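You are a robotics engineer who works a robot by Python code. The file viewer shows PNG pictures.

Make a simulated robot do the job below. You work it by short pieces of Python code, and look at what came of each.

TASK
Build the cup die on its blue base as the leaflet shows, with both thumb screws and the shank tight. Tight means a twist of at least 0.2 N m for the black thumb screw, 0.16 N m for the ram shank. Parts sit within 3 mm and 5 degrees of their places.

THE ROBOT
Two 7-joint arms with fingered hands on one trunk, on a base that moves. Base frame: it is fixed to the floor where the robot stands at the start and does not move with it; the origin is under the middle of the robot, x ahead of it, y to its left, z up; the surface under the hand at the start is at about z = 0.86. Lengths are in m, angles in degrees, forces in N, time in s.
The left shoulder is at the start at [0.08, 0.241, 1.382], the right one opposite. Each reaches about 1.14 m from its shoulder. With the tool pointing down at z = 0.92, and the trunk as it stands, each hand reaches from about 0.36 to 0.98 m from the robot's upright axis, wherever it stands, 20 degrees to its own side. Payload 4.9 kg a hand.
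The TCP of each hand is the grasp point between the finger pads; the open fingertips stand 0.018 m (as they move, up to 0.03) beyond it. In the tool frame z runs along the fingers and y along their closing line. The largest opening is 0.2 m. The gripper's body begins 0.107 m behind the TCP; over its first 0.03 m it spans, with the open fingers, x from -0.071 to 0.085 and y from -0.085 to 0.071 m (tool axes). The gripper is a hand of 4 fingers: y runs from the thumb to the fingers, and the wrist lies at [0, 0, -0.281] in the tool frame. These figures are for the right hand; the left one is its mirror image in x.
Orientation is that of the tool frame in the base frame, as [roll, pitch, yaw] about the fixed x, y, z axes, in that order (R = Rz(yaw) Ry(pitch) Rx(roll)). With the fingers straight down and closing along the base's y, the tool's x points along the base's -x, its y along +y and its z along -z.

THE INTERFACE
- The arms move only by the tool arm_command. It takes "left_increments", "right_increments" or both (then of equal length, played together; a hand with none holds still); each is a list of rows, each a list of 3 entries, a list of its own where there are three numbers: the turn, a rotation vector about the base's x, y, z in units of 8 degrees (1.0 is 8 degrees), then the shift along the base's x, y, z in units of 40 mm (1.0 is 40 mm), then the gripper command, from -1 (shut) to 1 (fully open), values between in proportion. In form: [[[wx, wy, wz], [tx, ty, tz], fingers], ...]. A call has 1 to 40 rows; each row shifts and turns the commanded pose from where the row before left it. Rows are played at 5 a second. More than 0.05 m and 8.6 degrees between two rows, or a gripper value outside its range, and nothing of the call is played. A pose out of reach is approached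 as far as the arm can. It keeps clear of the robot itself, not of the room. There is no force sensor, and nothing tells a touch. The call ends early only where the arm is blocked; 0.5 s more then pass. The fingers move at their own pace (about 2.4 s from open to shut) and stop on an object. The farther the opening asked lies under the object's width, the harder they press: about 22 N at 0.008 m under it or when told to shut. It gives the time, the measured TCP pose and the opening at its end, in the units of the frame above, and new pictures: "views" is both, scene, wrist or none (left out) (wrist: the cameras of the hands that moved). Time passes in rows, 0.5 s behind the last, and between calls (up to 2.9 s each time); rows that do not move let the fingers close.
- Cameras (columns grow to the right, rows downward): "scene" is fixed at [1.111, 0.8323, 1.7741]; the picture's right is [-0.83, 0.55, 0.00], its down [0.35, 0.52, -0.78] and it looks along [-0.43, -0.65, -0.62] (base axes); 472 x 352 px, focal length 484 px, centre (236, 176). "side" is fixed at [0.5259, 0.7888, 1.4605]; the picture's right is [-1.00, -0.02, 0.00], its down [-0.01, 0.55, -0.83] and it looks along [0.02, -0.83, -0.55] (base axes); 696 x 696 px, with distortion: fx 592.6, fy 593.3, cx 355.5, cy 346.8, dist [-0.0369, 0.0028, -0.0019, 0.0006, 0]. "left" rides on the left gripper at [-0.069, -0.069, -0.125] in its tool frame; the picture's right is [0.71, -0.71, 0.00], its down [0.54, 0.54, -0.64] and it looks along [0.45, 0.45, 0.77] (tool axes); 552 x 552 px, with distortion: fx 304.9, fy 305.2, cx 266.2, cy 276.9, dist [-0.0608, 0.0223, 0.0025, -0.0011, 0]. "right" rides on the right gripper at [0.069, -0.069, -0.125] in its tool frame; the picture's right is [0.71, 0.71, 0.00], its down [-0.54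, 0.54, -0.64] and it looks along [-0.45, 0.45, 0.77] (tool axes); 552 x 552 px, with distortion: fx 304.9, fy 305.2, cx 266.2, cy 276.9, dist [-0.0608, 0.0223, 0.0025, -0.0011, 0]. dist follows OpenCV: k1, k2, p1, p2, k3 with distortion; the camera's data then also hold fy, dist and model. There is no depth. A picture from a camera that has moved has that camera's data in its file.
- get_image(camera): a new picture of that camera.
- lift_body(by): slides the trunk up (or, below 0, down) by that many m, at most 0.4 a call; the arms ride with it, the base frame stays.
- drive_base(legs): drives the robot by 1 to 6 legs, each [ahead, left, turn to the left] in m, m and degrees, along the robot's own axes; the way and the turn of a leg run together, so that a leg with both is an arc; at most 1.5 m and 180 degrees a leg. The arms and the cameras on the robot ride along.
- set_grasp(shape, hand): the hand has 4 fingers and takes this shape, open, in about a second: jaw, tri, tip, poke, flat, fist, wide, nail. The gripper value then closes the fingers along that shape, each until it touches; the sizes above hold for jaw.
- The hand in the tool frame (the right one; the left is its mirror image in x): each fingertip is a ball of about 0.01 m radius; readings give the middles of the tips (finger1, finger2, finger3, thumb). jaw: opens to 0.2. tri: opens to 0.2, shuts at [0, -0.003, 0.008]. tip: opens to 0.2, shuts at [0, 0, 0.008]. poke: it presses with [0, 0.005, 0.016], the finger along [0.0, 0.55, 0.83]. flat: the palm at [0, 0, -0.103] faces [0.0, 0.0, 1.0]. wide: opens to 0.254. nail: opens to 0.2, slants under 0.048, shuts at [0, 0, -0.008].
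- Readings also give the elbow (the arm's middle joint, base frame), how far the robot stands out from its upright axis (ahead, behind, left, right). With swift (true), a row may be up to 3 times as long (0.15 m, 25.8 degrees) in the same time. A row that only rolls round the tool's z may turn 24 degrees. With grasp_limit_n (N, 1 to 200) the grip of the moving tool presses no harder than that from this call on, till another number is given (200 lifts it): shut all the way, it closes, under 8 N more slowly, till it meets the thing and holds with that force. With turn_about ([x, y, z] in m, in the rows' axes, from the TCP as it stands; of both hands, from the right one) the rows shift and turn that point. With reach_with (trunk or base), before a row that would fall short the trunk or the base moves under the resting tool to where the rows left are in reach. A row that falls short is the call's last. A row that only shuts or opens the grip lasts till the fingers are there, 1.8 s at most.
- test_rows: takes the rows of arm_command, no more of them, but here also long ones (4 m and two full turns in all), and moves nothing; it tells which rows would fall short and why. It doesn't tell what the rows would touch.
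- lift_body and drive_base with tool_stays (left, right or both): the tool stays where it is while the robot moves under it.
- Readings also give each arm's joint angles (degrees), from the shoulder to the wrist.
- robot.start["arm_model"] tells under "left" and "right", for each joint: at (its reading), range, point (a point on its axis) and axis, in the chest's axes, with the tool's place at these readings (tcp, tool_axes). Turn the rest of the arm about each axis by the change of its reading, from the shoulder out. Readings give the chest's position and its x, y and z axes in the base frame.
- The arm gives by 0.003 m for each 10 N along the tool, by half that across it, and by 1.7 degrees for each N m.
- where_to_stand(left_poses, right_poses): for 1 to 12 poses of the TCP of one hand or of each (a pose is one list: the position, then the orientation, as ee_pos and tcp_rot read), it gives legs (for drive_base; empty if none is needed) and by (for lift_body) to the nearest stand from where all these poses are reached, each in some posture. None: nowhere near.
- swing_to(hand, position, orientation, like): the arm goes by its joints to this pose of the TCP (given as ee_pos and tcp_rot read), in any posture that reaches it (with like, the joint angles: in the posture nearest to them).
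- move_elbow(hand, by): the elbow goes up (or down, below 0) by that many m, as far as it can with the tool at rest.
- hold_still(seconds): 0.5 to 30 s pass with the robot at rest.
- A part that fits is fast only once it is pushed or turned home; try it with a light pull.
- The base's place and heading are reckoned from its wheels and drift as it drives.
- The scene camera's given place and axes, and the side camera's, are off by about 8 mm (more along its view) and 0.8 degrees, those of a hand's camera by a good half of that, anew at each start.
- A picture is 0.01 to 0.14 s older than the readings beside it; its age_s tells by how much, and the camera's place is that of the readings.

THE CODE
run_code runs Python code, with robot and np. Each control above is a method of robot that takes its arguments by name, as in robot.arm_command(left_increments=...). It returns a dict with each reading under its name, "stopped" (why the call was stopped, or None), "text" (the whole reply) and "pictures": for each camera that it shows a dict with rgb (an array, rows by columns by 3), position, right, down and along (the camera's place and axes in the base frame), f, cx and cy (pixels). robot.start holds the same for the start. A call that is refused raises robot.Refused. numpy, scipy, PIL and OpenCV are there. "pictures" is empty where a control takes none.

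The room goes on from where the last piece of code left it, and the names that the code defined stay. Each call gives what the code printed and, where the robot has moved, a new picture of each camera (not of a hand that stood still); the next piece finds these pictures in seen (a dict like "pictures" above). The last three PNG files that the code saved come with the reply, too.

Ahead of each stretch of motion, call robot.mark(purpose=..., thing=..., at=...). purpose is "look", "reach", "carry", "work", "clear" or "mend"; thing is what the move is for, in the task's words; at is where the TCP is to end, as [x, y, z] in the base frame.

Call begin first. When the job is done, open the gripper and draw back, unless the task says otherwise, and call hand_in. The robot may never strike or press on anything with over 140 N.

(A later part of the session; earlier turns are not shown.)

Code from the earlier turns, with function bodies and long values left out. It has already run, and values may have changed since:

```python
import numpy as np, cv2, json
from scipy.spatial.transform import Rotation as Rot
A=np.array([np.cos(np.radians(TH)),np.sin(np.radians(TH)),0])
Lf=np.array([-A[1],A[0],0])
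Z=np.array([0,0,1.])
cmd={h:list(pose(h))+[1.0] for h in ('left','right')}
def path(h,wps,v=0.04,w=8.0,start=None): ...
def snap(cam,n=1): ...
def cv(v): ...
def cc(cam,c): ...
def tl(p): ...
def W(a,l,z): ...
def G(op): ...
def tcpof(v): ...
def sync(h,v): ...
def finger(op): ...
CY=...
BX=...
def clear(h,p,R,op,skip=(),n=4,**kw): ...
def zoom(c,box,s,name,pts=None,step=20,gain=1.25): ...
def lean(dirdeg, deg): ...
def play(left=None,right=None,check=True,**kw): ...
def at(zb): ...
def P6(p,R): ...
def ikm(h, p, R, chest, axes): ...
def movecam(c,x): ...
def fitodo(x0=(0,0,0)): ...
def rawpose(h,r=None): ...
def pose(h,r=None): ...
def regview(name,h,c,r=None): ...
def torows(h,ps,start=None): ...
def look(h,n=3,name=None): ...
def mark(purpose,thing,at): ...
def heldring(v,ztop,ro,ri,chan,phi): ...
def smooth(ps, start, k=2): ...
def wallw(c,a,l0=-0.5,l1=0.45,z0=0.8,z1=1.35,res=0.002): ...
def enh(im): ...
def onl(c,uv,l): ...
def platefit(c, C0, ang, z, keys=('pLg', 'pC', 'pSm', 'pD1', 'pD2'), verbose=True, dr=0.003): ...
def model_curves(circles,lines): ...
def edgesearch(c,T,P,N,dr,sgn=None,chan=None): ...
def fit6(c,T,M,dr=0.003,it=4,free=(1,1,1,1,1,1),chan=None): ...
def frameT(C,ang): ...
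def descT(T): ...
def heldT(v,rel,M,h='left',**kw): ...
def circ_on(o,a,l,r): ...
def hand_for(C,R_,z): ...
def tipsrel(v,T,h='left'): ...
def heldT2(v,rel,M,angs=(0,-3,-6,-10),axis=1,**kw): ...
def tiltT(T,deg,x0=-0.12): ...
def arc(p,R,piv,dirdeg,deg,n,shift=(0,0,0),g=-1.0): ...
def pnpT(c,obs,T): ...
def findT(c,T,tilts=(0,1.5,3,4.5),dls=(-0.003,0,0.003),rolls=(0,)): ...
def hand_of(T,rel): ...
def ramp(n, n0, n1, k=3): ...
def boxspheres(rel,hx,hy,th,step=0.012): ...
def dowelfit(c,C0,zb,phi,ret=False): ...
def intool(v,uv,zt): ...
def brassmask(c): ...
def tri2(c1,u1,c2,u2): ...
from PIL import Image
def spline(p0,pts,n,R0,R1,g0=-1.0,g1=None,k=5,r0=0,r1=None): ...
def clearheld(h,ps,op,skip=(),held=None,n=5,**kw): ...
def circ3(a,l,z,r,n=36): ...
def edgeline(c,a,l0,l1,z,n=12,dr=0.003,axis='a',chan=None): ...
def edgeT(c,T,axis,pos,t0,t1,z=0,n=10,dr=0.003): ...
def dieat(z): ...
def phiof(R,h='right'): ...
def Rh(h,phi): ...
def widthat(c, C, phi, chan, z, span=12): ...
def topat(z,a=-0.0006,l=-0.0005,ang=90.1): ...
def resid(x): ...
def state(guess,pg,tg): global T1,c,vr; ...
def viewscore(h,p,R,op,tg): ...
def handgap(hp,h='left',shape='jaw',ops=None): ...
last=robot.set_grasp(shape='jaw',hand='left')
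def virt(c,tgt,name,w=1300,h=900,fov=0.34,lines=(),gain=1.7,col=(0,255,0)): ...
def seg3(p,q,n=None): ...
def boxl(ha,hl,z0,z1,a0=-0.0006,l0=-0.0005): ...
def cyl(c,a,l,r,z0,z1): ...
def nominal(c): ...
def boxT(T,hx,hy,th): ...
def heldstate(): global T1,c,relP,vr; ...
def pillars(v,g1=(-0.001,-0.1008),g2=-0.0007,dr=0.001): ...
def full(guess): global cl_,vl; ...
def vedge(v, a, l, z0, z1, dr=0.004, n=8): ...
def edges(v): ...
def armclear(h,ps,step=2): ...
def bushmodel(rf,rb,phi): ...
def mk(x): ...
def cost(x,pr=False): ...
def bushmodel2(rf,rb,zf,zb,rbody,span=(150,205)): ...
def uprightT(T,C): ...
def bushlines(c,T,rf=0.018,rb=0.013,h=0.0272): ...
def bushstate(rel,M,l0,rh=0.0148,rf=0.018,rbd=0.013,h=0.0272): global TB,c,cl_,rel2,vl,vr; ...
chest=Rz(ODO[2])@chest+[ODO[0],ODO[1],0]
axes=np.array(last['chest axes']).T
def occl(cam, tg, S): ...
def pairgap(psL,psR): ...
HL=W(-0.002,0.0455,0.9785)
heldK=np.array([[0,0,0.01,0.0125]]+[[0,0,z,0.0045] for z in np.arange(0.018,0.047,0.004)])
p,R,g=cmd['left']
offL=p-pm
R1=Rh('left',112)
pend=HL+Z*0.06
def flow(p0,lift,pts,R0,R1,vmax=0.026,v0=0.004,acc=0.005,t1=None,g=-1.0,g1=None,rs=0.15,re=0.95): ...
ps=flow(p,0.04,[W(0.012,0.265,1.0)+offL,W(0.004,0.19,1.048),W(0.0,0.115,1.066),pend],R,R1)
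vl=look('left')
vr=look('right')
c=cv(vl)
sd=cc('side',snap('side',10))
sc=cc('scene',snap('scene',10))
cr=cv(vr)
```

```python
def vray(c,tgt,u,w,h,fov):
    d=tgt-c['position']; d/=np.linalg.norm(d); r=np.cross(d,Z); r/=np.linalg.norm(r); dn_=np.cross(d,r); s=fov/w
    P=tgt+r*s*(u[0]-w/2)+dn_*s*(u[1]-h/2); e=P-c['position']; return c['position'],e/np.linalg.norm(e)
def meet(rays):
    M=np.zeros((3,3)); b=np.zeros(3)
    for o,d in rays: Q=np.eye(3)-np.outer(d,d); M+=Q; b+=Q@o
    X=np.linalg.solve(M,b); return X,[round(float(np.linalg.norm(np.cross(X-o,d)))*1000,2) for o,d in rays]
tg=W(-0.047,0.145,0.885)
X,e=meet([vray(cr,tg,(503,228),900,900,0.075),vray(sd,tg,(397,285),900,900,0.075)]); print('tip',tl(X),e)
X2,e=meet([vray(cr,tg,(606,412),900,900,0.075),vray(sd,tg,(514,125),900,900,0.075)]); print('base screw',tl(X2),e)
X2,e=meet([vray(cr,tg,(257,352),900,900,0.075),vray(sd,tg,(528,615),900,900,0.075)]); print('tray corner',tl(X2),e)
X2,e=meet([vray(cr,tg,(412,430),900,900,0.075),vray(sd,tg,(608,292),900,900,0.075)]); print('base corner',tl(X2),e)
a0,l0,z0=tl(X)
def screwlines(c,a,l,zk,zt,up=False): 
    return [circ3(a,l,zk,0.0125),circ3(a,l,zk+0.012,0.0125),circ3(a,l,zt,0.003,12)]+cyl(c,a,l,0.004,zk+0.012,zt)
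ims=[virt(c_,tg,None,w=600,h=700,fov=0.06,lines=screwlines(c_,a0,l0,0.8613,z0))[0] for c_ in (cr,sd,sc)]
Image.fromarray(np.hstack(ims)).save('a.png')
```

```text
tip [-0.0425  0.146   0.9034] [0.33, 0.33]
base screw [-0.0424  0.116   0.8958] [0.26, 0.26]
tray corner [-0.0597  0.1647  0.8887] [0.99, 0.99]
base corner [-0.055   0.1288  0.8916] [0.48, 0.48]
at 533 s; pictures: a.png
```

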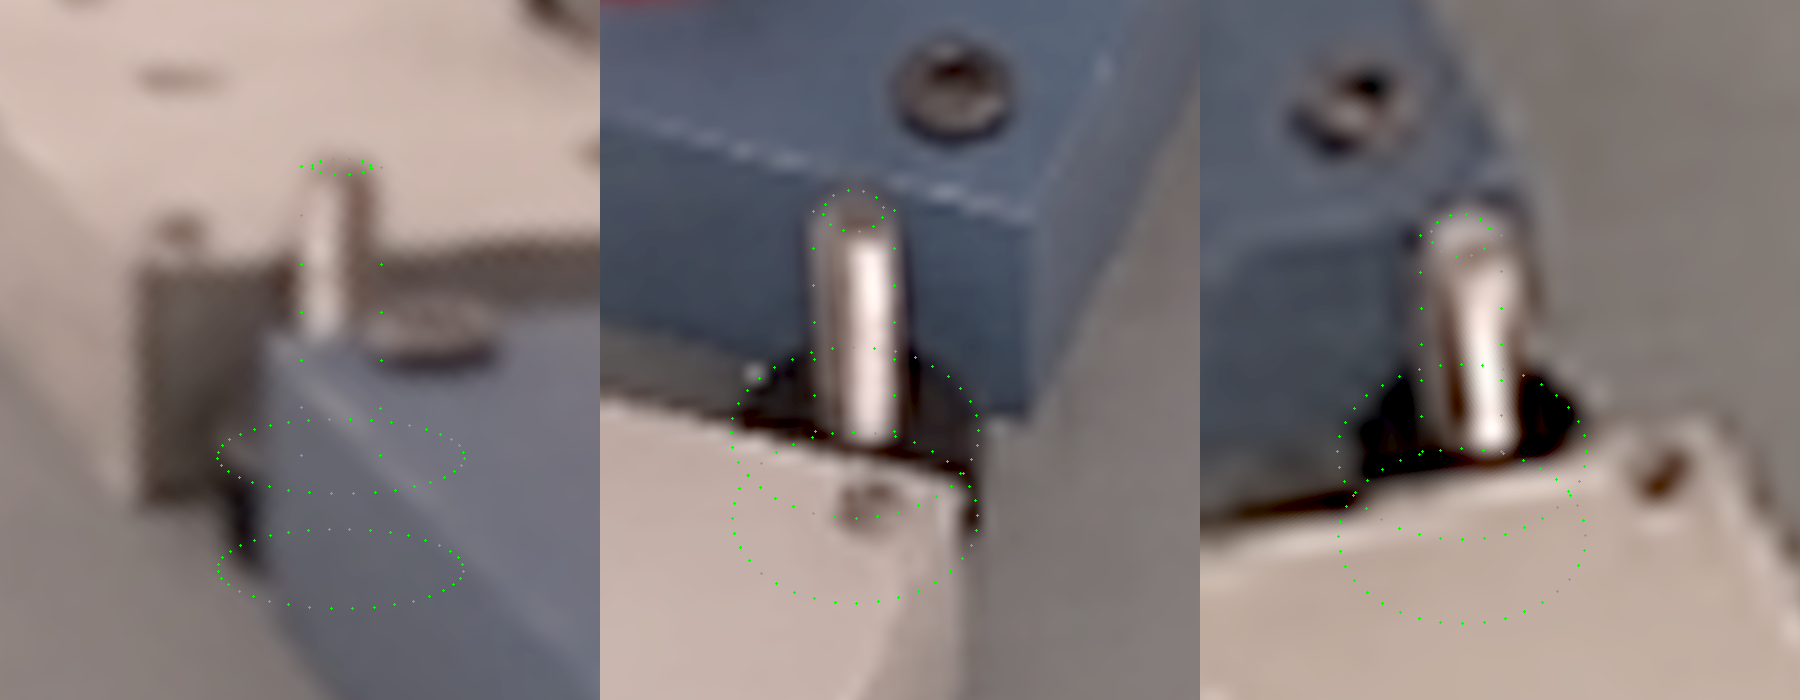

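```python
CY['k1']=(-0.043,0.146,0.0125,0.8613,0.8733); CY['k1s']=(-0.043,0.146,0.004,0.8613,0.9034); CY['bs1']=(-0.0424,0.116,0.0065,0.8915,0.8958)
BX['tray']=(0.02,0.2435,0.08,0.0785,0,0.8605,0.889)
print(BX['topp'],BX['strip'])
for ph in (45,41,37):
  for le in (0,3,6):
    R=lean(180,le)@Rh('left',ph); 
    p=W(-0.043,0.146,0.9008)-R[:,2]*0.008
    print(ph,le,'open',clear('left',p+Z*0.002,R,0.014,skip=('k1','k1s'),n=5),'shut',clear('left',p,R,0.005,skip=('k1','k1s'),n=3))
R=lean(180,3)@Rh('left',41)
for a_ in (-0.066,-0.07,-0.074): print(a_,clear('left',W(a_,0.147,0.893)-R[:,2]*0.008,R,0.016,skip=('k1','k1s'),n=5), np.round(ikm('left',W(a_,0.147,0.901),R,chest,axes)[0]))
print([finger(o) for o in (0.005,0.021)])
```

```text
(-0.0006, -0.0005, 0.0285, 0.125, 0.8, 0.9587, 0.9788) (-0.0005, -0.001, 0.029, 0.12, 0, 0.923, 0.9335)
45 0 open [(-0.9, 'bs1'), (-0.6, 'topp'), (0.8, 'base'), (1.3, 'strip'), (3.4, 'tray')] shut [(-0.7, 'topp'), (-0.2, 'base'), (1.2, 'strip')]
45 3 open [(-0.9, 'bs1'), (0.8, 'base'), (2.7, 'strip'), (2.7, 'topp'), (3.4, 'tray')] shut [(-0.2, 'base'), (1.4, 'bs1'), (2.7, 'strip')]
45 6 open [(-0.9, 'bs1'), (0.8, 'base'), (3.4, 'tray'), (3.8, 'strip'), (5.5, 'topp')] shut [(-0.2, 'base'), (1.4, 'bs1'), (3.0, 'tray')]
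41 0 open [(-0.8, 'bs1'), (0.8, 'base'), (3.5, 'topp'), (3.5, 'tray'), (3.7, 'strip')] shut [(-0.2, 'base'), (1.5, 'bs1'), (3.0, 'tray')]
41 3 open [(-0.9, 'bs1'), (0.7, 'base'), (3.5, 'tray'), (3.9, 'topp'), (4.9, 'strip')] shut [(-0.2, 'base'), (1.5, 'bs1'), (3.0, 'tray')]
41 6 open [(-0.9, 'bs1'), (0.7, 'base'), (3.6, 'tray'), (4.1, 'topp'), (5.9, 'strip')] shut [(-0.2, 'base'), (1.5, 'bs1'), (3.1, 'tray')]
37 0 open [(-0.6, 'bs1'), (-0.2, 'topp'), (0.8, 'base'), (3.5, 'tray'), (5.9, 'strip')] shut [(-0.1, 'base'), (0.3, 'topp'), (1.7, 'bs1')]
37 3 open [(-0.7, 'bs1'), (-0.2, 'topp'), (0.7, 'base'), (3.6, 'tray'), (6.9, 'strip')] shut [(-0.2, 'base'), (0.3, 'topp'), (1.7, 'bs1')]
37 6 open [(-0.8, 'bs1'), (-0.0, 'topp'), (0.6, 'base'), (3.7, 'tray'), (7.9, 'strip')] shut [(-0.3, 'base'), (0.4, 'topp'), (1.6, 'bs1')]
-0.066 [(-4.3, 'tray'), (2.2, 'base'), (5.1, 'topp'), (9.9, 'bs1'), (12.1, 'strip')] [  58.   57. -137.  129.   33.  -82.   83.]
-0.07 [(-0.9, 'tray'), (5.1, 'topp'), (6.2, 'base'), (12.1, 'strip'), (13.1, 'bs1')] [  59.   57. -137.  129.   32.  -82.   83.]
-0.074 [(2.9, 'tray'), (5.2, 'topp'), (6.5, 'base'), (12.1, 'strip'), (14.1, 'bs1')] [  59.   57. -138.  130.   32.  -82.   84.]
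[(array([ 0.058, -0.112]), array([ 0.0547, -0.0451]), array([ 0.0277, -0.0155]), array([0.0125, 0.008 ])), (array([ 0.058, -0.112]), array([ 0.0626, -0.0452]), array([ 0.0357, -0.0155]), array([0.0205, 0.008 ]))]
at 533 s; pictures: none, as the robot has not moved
```

```python
sync('left',vl); p,R,g=cmd['left']
Rp=lean(170,6)@Rh('left',42)
ph_=W(-0.046,0.1475,0.9205)-Rp[:,2]*0.008
ps=flow(p,0,[W(-0.035,0.105,1.04),W(-0.068,0.158,0.995),W(-0.06,0.156,0.955),ph_],R,Rp,vmax=0.022,g=-1.0,g1=G(0.016),rs=0.0,re=0.62)
print(len(ps),[round(np.degrees(np.linalg.norm(Rot.from_matrix(b[1]@a[1].T).as_rotvec())),1) for a,b in zip([cmd['left']]+ps,ps)])
print(clearheld('left',ps,0.016)); print(handgap(ps,h='left'))
print(robot.test_rows(left_increments=torows('left',ps))['text'])
```

```text
14 [np.float64(1.0), np.float64(2.9), np.float64(5.8), np.float64(9.7), np.float64(12.9), np.float64(13.2), np.float64(12.0), np.float64(9.4), np.float64(3.4), np.float64(0.0), np.float64(0.0), np.float64(0.0), np.float64(0.0), np.float64(0.0)]
[(7.7, 'topp'), (8.1, 'strip'), (11.1, 'k1s'), (15.6, 'bs1'), (17.8, 'B2s')]
119.3
every row is in reach
left fingertips at the last pose, as now bent (base frame): [[0.462, 0.174, 0.92], [0.476, 0.179, 0.92], [0.473, 0.192, 0.92], [0.459, 0.188, 0.919]]
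at 533 s; pictures: scene, side
```

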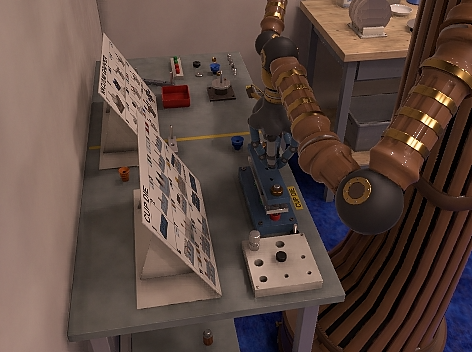

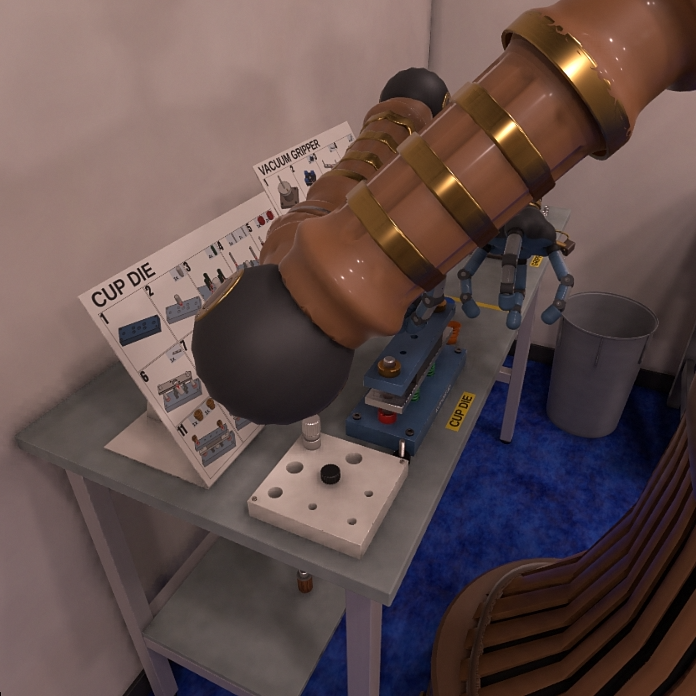

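```python
def maxstep(h,ps): 
    q=[cmd[h]]+list(ps); return round(max(np.linalg.norm(b[0]-a[0]) for a,b in zip(q,q[1:]))*1000,1),round(max(np.degrees(np.linalg.norm(Rot.from_matrix(b[1]@a[1].T).as_rotvec())) for a,b in zip(q,q[1:])),1)
ps=flow(p,0,[W(-0.035,0.105,1.04),W(-0.068,0.158,0.995),W(-0.06,0.156,0.955),ph_],R,Rp,vmax=0.0145,g=-1.0,g1=G(0.016),rs=0.0,re=0.72)
print(len(ps),maxstep('left',ps),clearheld('left',ps,0.016))
assert maxstep('left',ps)[1]<8.55 and clearheld('left',ps,0.016)[0][0]>5
mark('mend','black thumb screw',W(-0.043,0.146,0.909))
play(left=ps)
vl=look('left'); vr=look('right'); c=cv(vl); cr=cv(vr); print(tl(tcpof(vl)[0]),last['left_fingertips'],last['left_opening'])
sd=cc('side',snap('side',6))
def three(tg,cams,lines,name='a.png',fov=0.07,w=600,h=700,gain=1.7):
    Image.fromarray(np.hstack([virt(c_,tg,None,w=w,h=h,fov=fov,lines=lines(c_),gain=gain)[0] for c_ in cams])).save(name)
three(W(-0.043,0.146,0.895),(c,cr,sd),lambda c_:screwlines(c_,-0.043,0.146,0.8613,0.9034))
```

```text
18 (np.float64(13.9), np.float64(7.6)) [(7.7, 'topp'), (8.1, 'strip'), (11.1, 'k1s'), (15.6, 'bs1'), (17.8, 'B2s')]
t 536.6 stopped None
left pos [0.4644 0.1831 0.9279] err mm [-1.2  1.9 -0.6] rot err [-0.4  0.  -0.2] open 0.0151 q [48.3, 69.4, -138.3, 133.1, 33.9, -73.9, 97.1]
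L215 err mm [-2.2  1.4 -0. ] rot [-0.33  0.07 -0.12]
R216 err mm [ 0.1 -1.2 -1.5] rot [-0.01  0.18  0.1 ]
[-0.049   0.1491  0.9284] [[-0.0174, -0.0002, 0.0082], [0.0003, 0.0163, 0.0081], [0.0172, -0.0001, 0.0085], [0.0002, -0.0173, 0.0083]] 0.0151
at 537 s; pictures: scene, left, side, a.png
```

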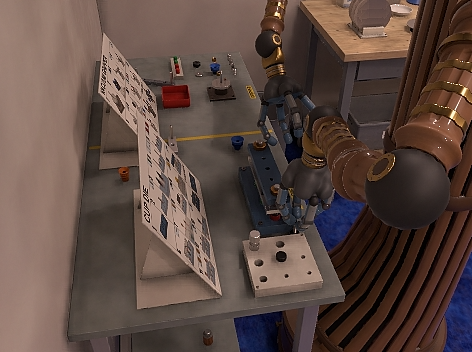

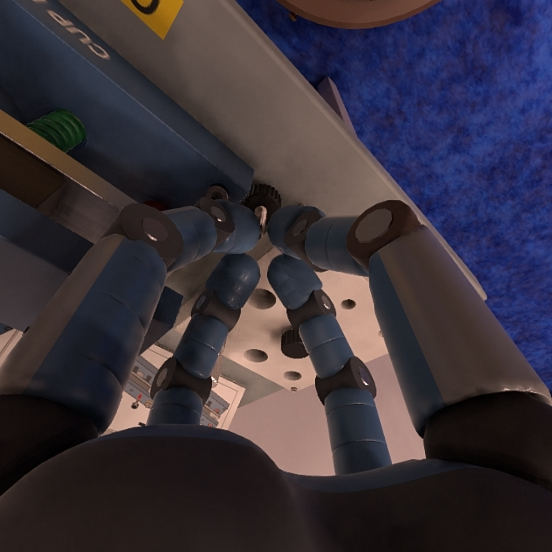

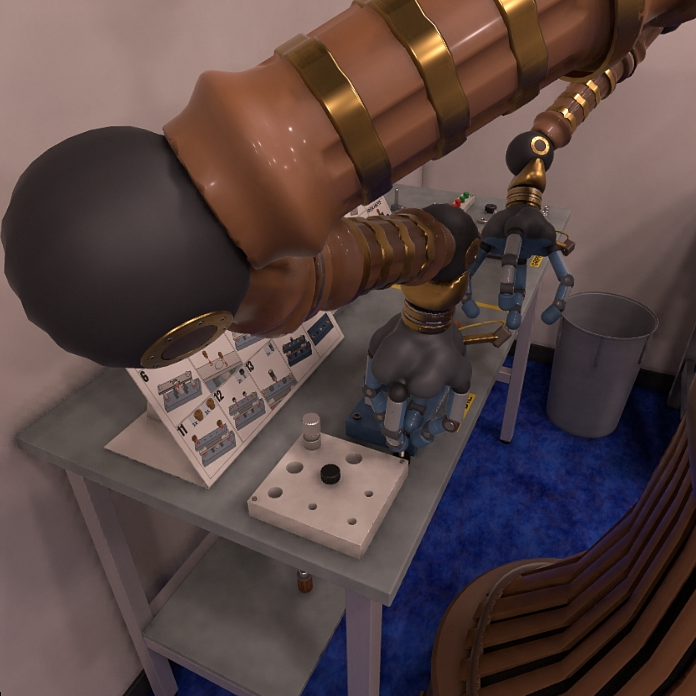

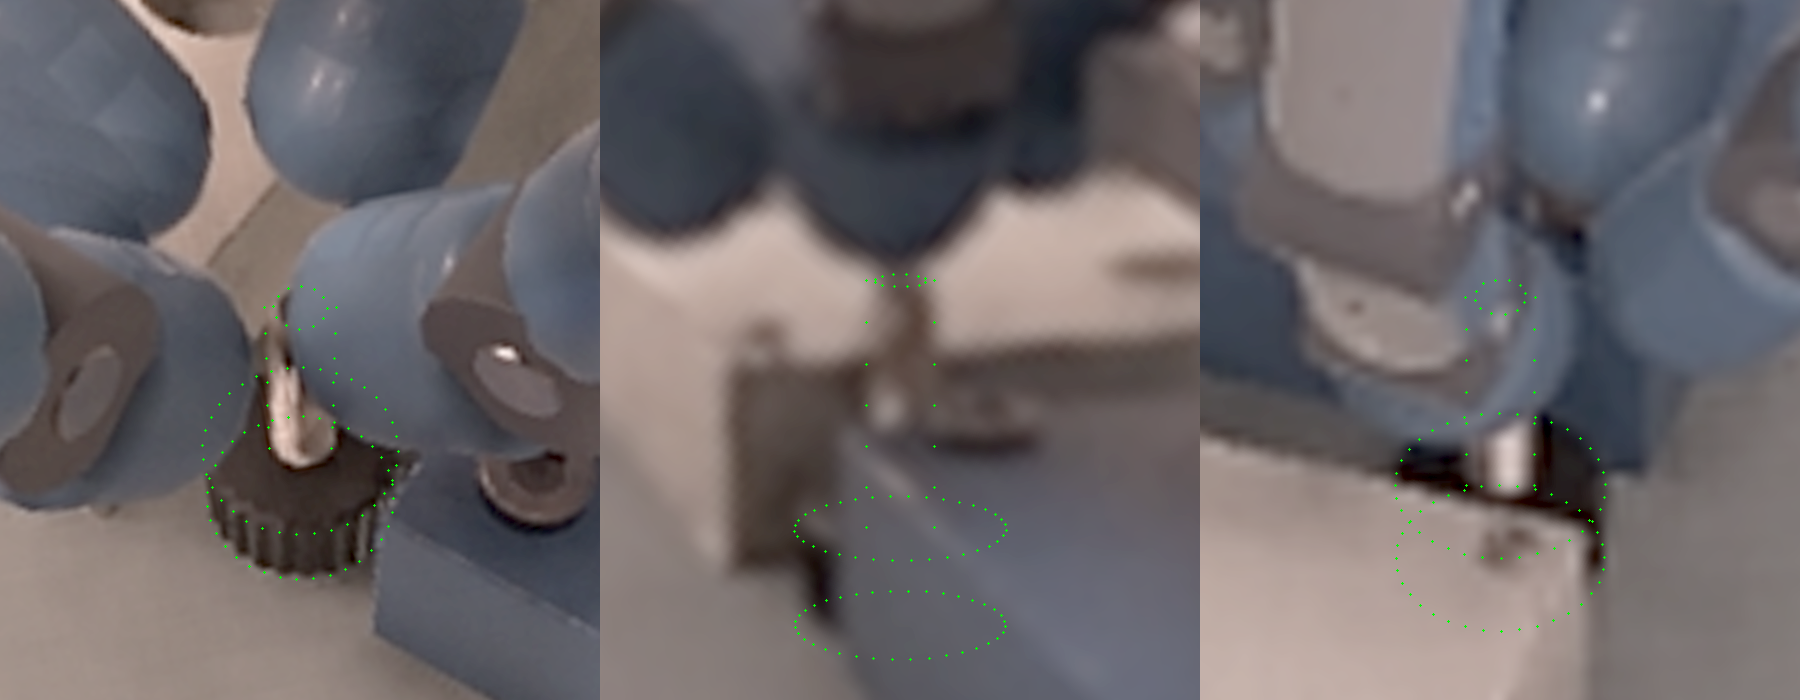

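```python
def tipc(v):
    p,R=tcpof(v); return tl(p+R[:,2]*0.008)
sync('left',vl); p,R,g=cmd['left']
tg=W(-0.0428,0.1468,0.9115)-Rp[:,2]*0.008
ps=path('left',[dict(p=tg+Z*0.003,R=Rp,g=G(0.012),gnow=True,n=1),dict(p=tg,n=1)])
print(clearheld('left',ps,0.012))
play(left=ps,quiet=True)
vl=look('left'); vr=look('right'); c=cv(vl); cr=cv(vr); print(tipc(vl),last['left_fingertips'],last['left_opening'])
three(W(-0.043,0.146,0.895),(c,cr),lambda c_:screwlines(c_,-0.043,0.146,0.8613,0.9034))
```

```text
[(2.9, 'k1s'), (4.9, 'strip'), (6.7, 'topp'), (7.5, 'bs1'), (9.8, 'base')]
L217 err mm [0.6 1.4 1.8] rot [ 0.2  -0.05 -0.06]
R218 err mm [ 0.  -1.2 -1.5] rot [-0.01  0.18  0.1 ]
[-0.0422  0.1483  0.9133] [[-0.015, -0.0003, 0.0076], [0.0, 0.0163, 0.0077], [0.015, 0.0002, 0.0078], [0.0004, -0.0161, 0.008]] 0.011
at 537 s; pictures: scene, left, side, a.png
```

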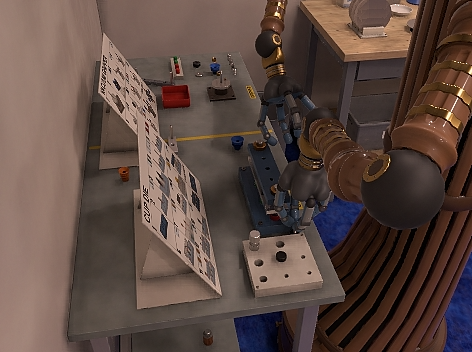

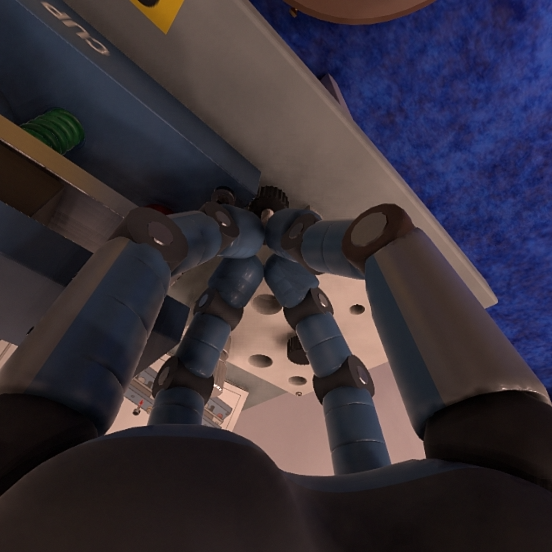

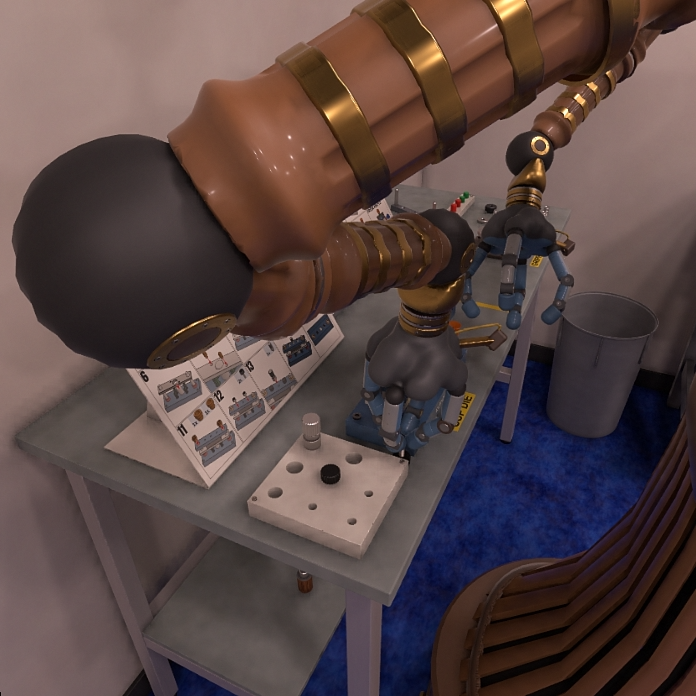

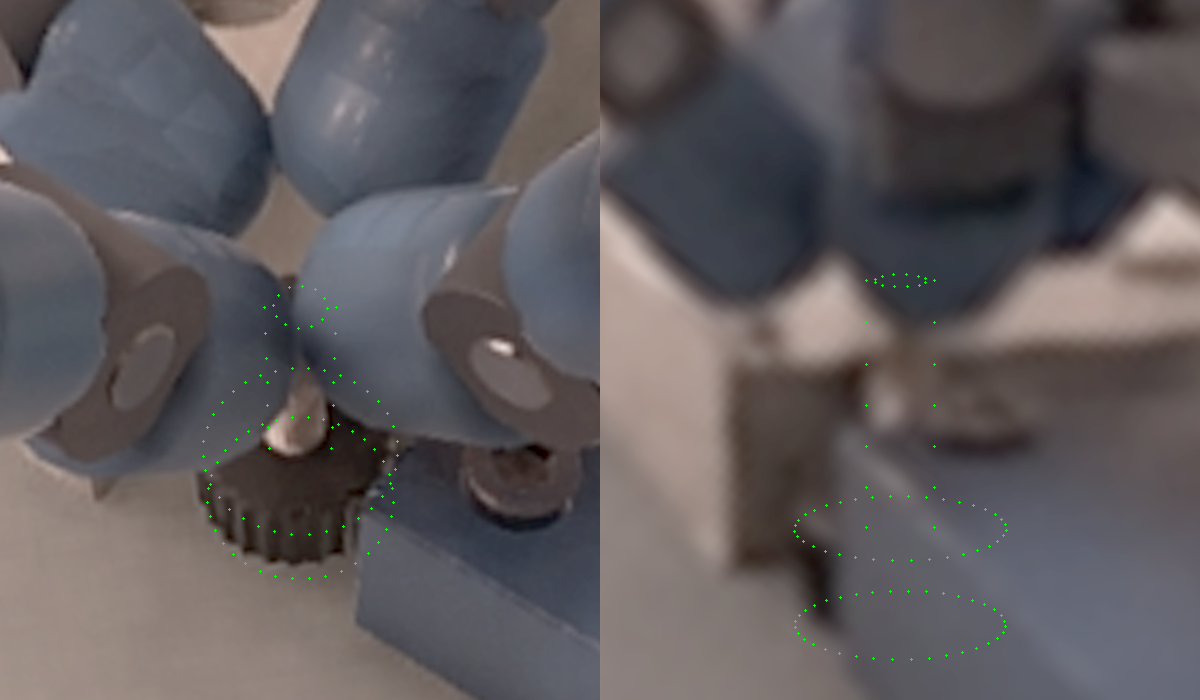

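```python
vl0=vl; vl=look('left'); c=cv(vl); print(tipc(vl), last['left_ee_pos'])
def lmk(c_): return screwlines(c_,-0.043,0.146,0.8613,0.9034)+[circ3(-0.0424,0.116,0.8958,0.006),seg3((-0.0548,0.129,0.8613),(-0.0548,0.129,0.8915)),seg3((-0.0548,0.129,0.8915),(-0.0548,0.08,0.8915)),seg3((-0.0548,0.129,0.8613),(-0.0548,0.08,0.8613))]
three(W(-0.043,0.14,0.885),(cv('L215'),cv(vl0),c),lmk)
```

```text
L219 err mm [0.6 1.4 1.8] rot [ 0.2  -0.05 -0.06]
[-0.0422  0.1483  0.9133] [0.4709, 0.1812, 0.921]
at 537 s; pictures: a.png
```

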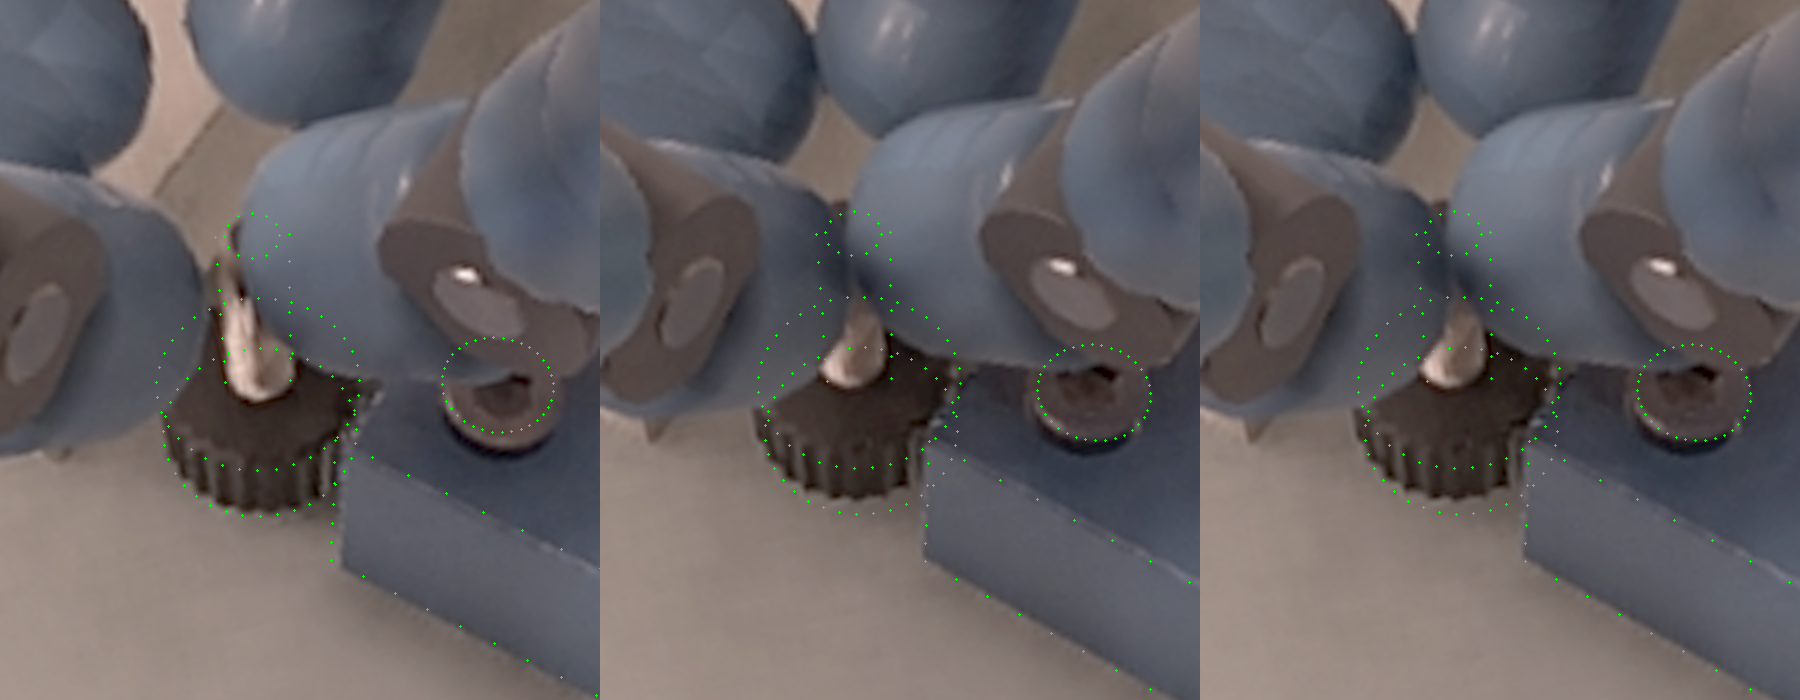

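```python
p,R,g=cmd['left']
ps=path('left',[dict(d=Z*-0.0118+Lf*0.0002,n=3)])
play(left=ps,quiet=True)
vl=look('left'); vr=look('right'); c=cv(vl); cr=cv(vr); print(tipc(vl),last['left_fingertips'],last['left_opening'])
three(W(-0.043,0.14,0.885),(c,cr),lmk)
```

```text
L220 err mm [ 0.4 -1.3  1. ] rot [ 0.16 -0.09 -0.09]
R221 err mm [ 0.1 -1.2 -1.5] rot [-0.01  0.18  0.1 ]
[-0.0424  0.1458  0.9007] [[-0.016, -0.0005, 0.0083], [0.0, 0.0158, 0.0074], [0.0157, 0.0001, 0.008], [0.0004, -0.0164, 0.0088]] 0.011
at 539 s; pictures: scene, left, side, a.png
```

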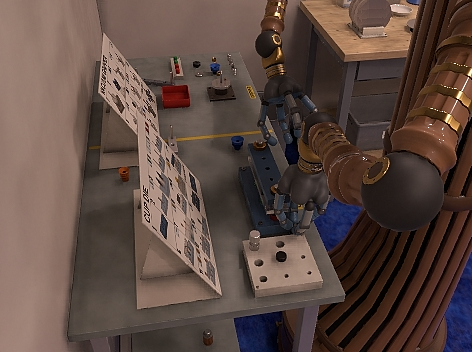

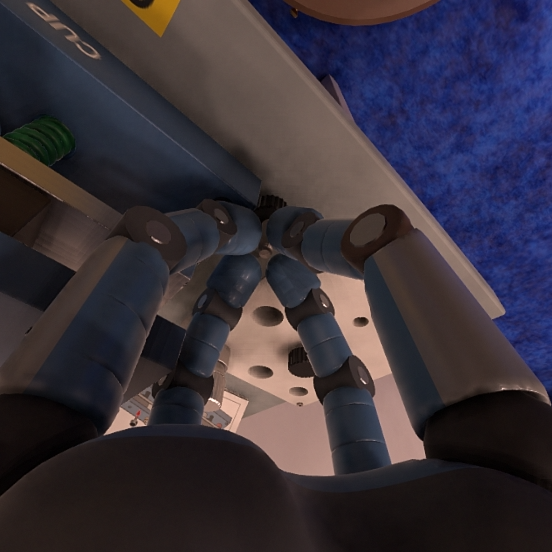

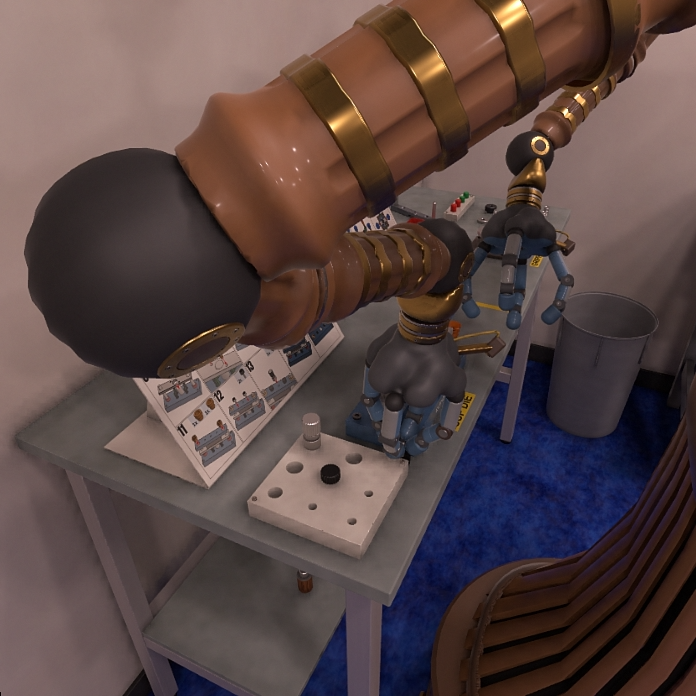

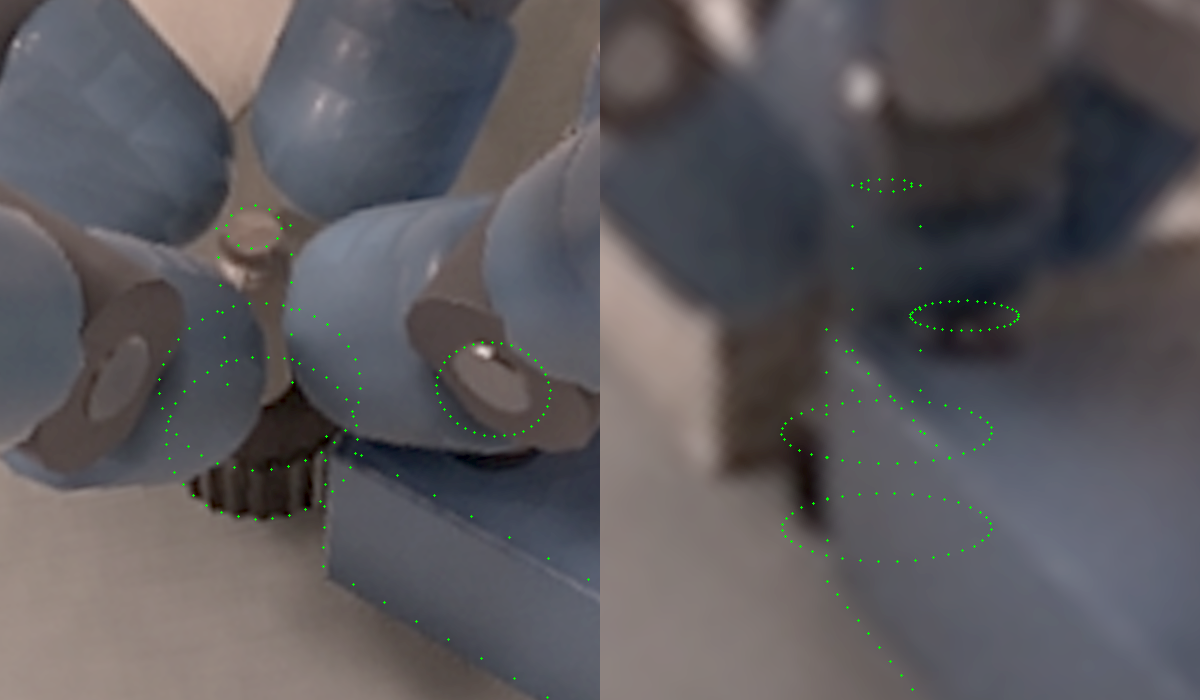

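```python
p,R,g=cmd['left']
p1=p+Z*-0.002+Lf*0.0012
play(left=[(p1,R,g),(p1,R,g),(p1,R,-1.0),(p1,R,-1.0)],quiet=True,grasp_limit_n=7)
vl=look('left'); vr=look('right'); c=cv(vl); cr=cv(vr); print(tipc(vl),last['left_fingertips'],last['left_opening'])
three(W(-0.043,0.14,0.885),(c,cr),lmk)
```

```text
L222 err mm [ 0.1 -0.8  0.8] rot [ 0.23 -0.1  -0.1 ]
R223 err mm [ 0.2 -1.2 -1.6] rot [-0.01  0.18  0.1 ]
[-0.0427  0.1475  0.8985] [[-0.0116, -0.0003, 0.0079], [-0.0009, 0.0121, 0.008], [0.0096, 0.001, 0.0082], [-0.0005, -0.01, 0.0079]] 0.0021
at 541 s; pictures: scene, left, side, a.png
```

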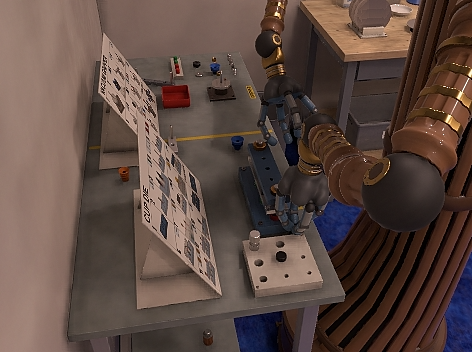

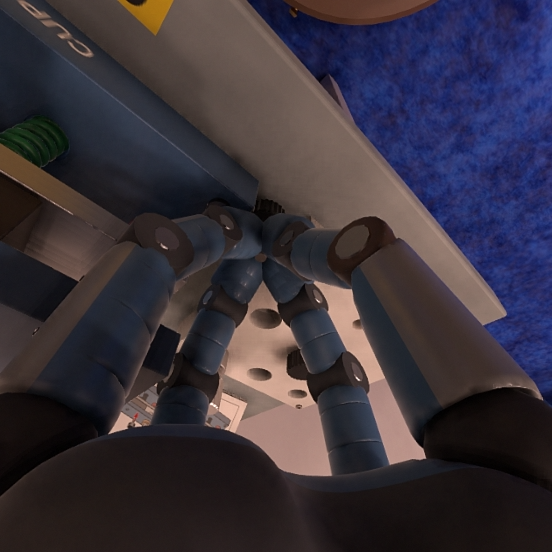

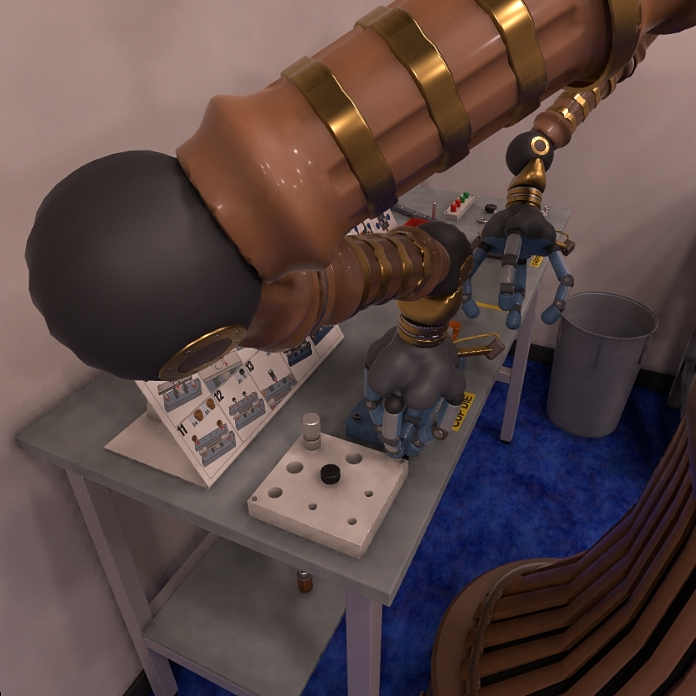

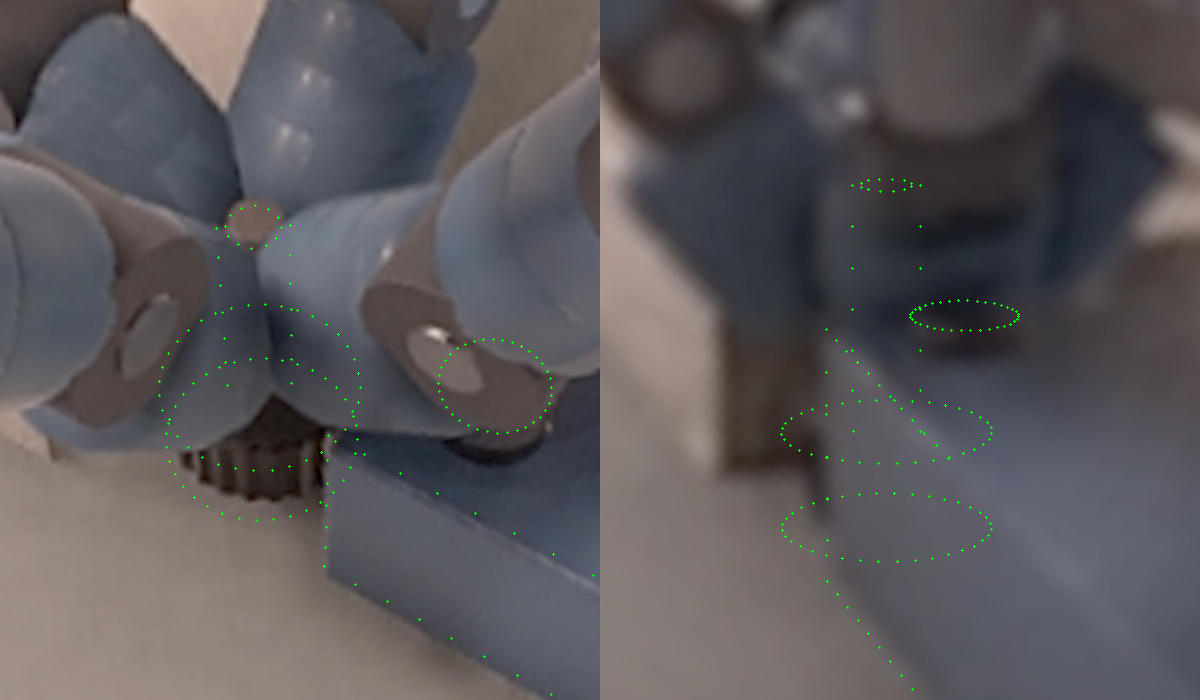

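```python
p,R,g=cmd['left']
mark('mend','black thumb screw',p-A*0.029)
ps=path('left',[dict(d=Z*0.0035,n=2),dict(d=-A*0.012,n=3)])
play(left=ps,quiet=True)
vl=look('left'); vr=look('right'); c=cv(vl); cr=cv(vr); print(tipc(vl),last['left_fingertips'],last['left_opening'])
three(W(-0.05,0.14,0.885),(c,cr),lambda c_:screwlines(c_,-0.052,0.147,0.864,0.906))
```

```text
L224 err mm [ 1.1 -0.6 -0.6] rot [ 0.23 -0.09 -0.1 ]
R225 err mm [ 0.2 -1.2 -1.5] rot [-0.01  0.18  0.1 ]
[-0.0537  0.1476  0.9006] [[-0.0116, -0.0003, 0.0079], [-0.0009, 0.0121, 0.008], [0.0108, -0.0002, 0.0084], [-0.0005, -0.01, 0.0079]] 0.0021
at 542 s; pictures: scene, left, side, a.png
```

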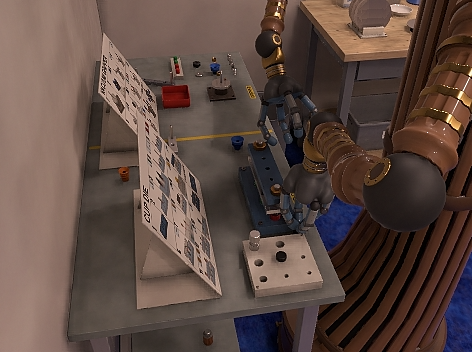

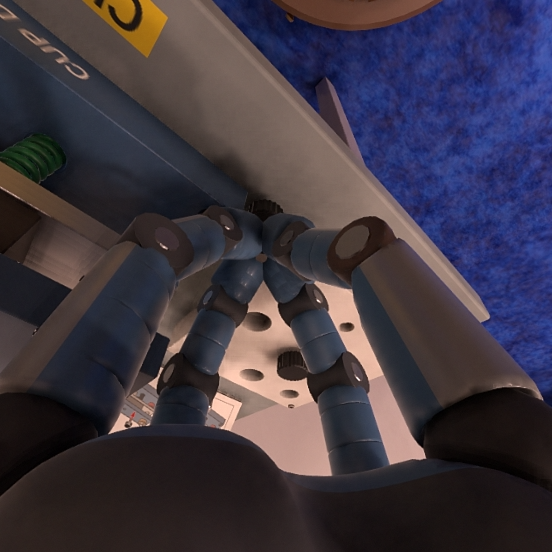

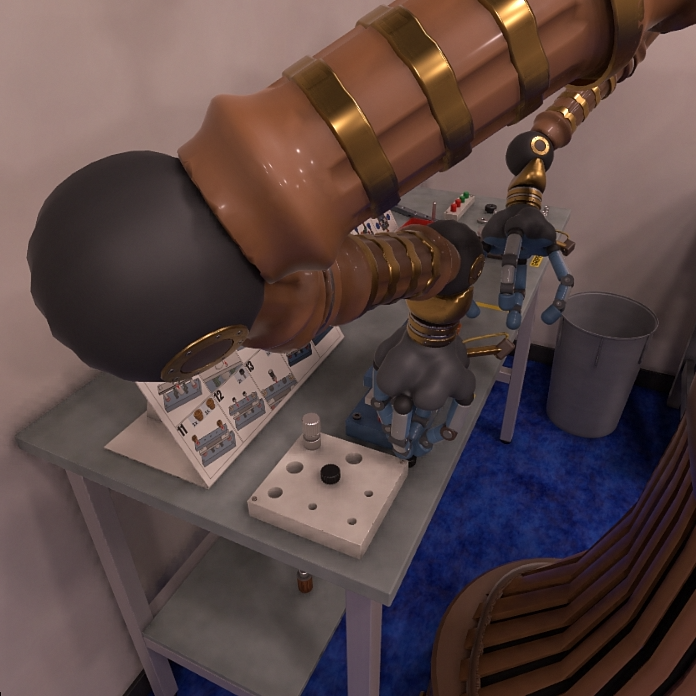

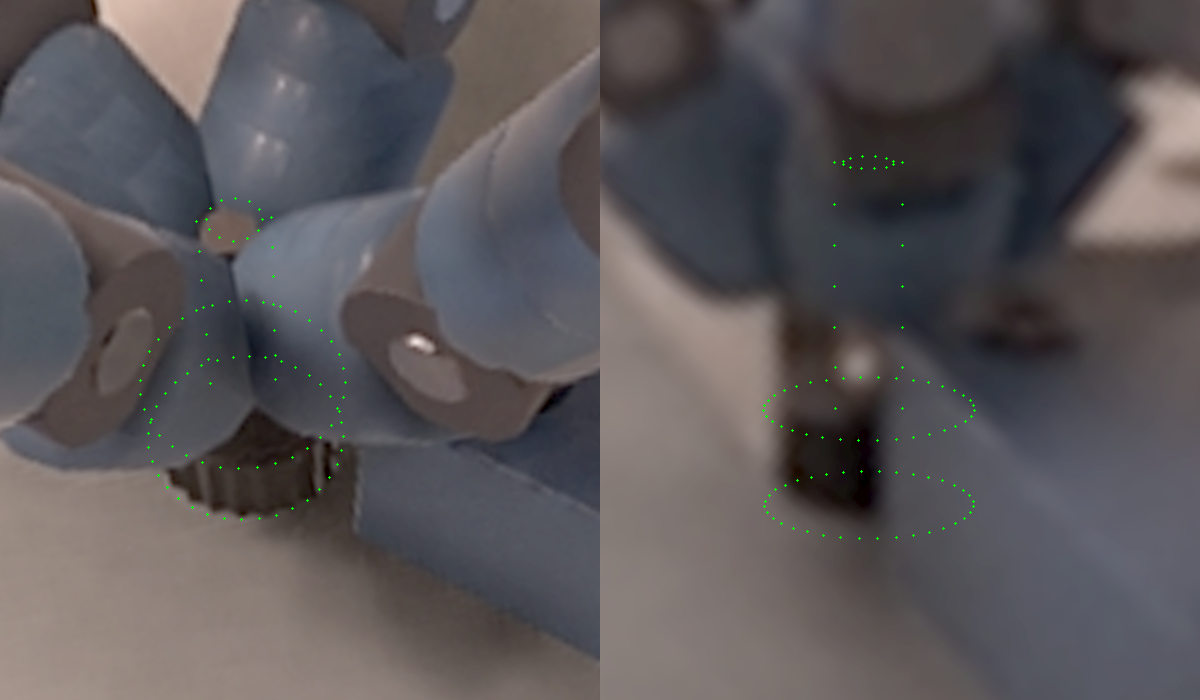

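```python
p,R,g=cmd['left']; pm,Rm=tcpof(vl); offL=p-pm
Rv=Rh('left',45)
Rv_cmd=Rv@Rm.T@R
tg=W(-0.076,0.147,0.9012)-Rv[:,2]*0.008+offL
ps=path('left',[dict(p=tg,R=Rv_cmd,n=4),dict(d=Z*-0.0024,n=1)])
print(clearheld('left',ps,0.004,skip=('k1','k1s')))
play(left=ps,quiet=True)
vl=look('left'); vr=look('right'); c=cv(vl); cr=cv(vr); print(tipc(vl),last['left_fingertips'],last['left_opening'])
sd=cc('side',snap('side',6))
three(W(-0.07,0.147,0.885),(c,cr,sd),lambda c_:screwlines(c_,-0.076,0.147,0.8613,0.9034))
```

```text
[(1.9, 'base'), (2.5, 'tray'), (8.3, 'bs1'), (9.1, 'topp'), (15.9, 'strip')]
L226 err mm [ 1.2 -1.2  0.2] rot [ 0.21 -0.05  0.17]
R227 err mm [ 0.1 -1.2 -1.5] rot [-0.01  0.18  0.1 ]
[-0.0758  0.1464  0.8996] [[-0.0136, -0.0004, 0.008], [-0.0004, 0.0115, 0.0086], [0.0108, -0.0002, 0.0084], [-0.0005, -0.01, 0.0079]] 0.0019
at 544 s; pictures: scene, left, side, a.png
```

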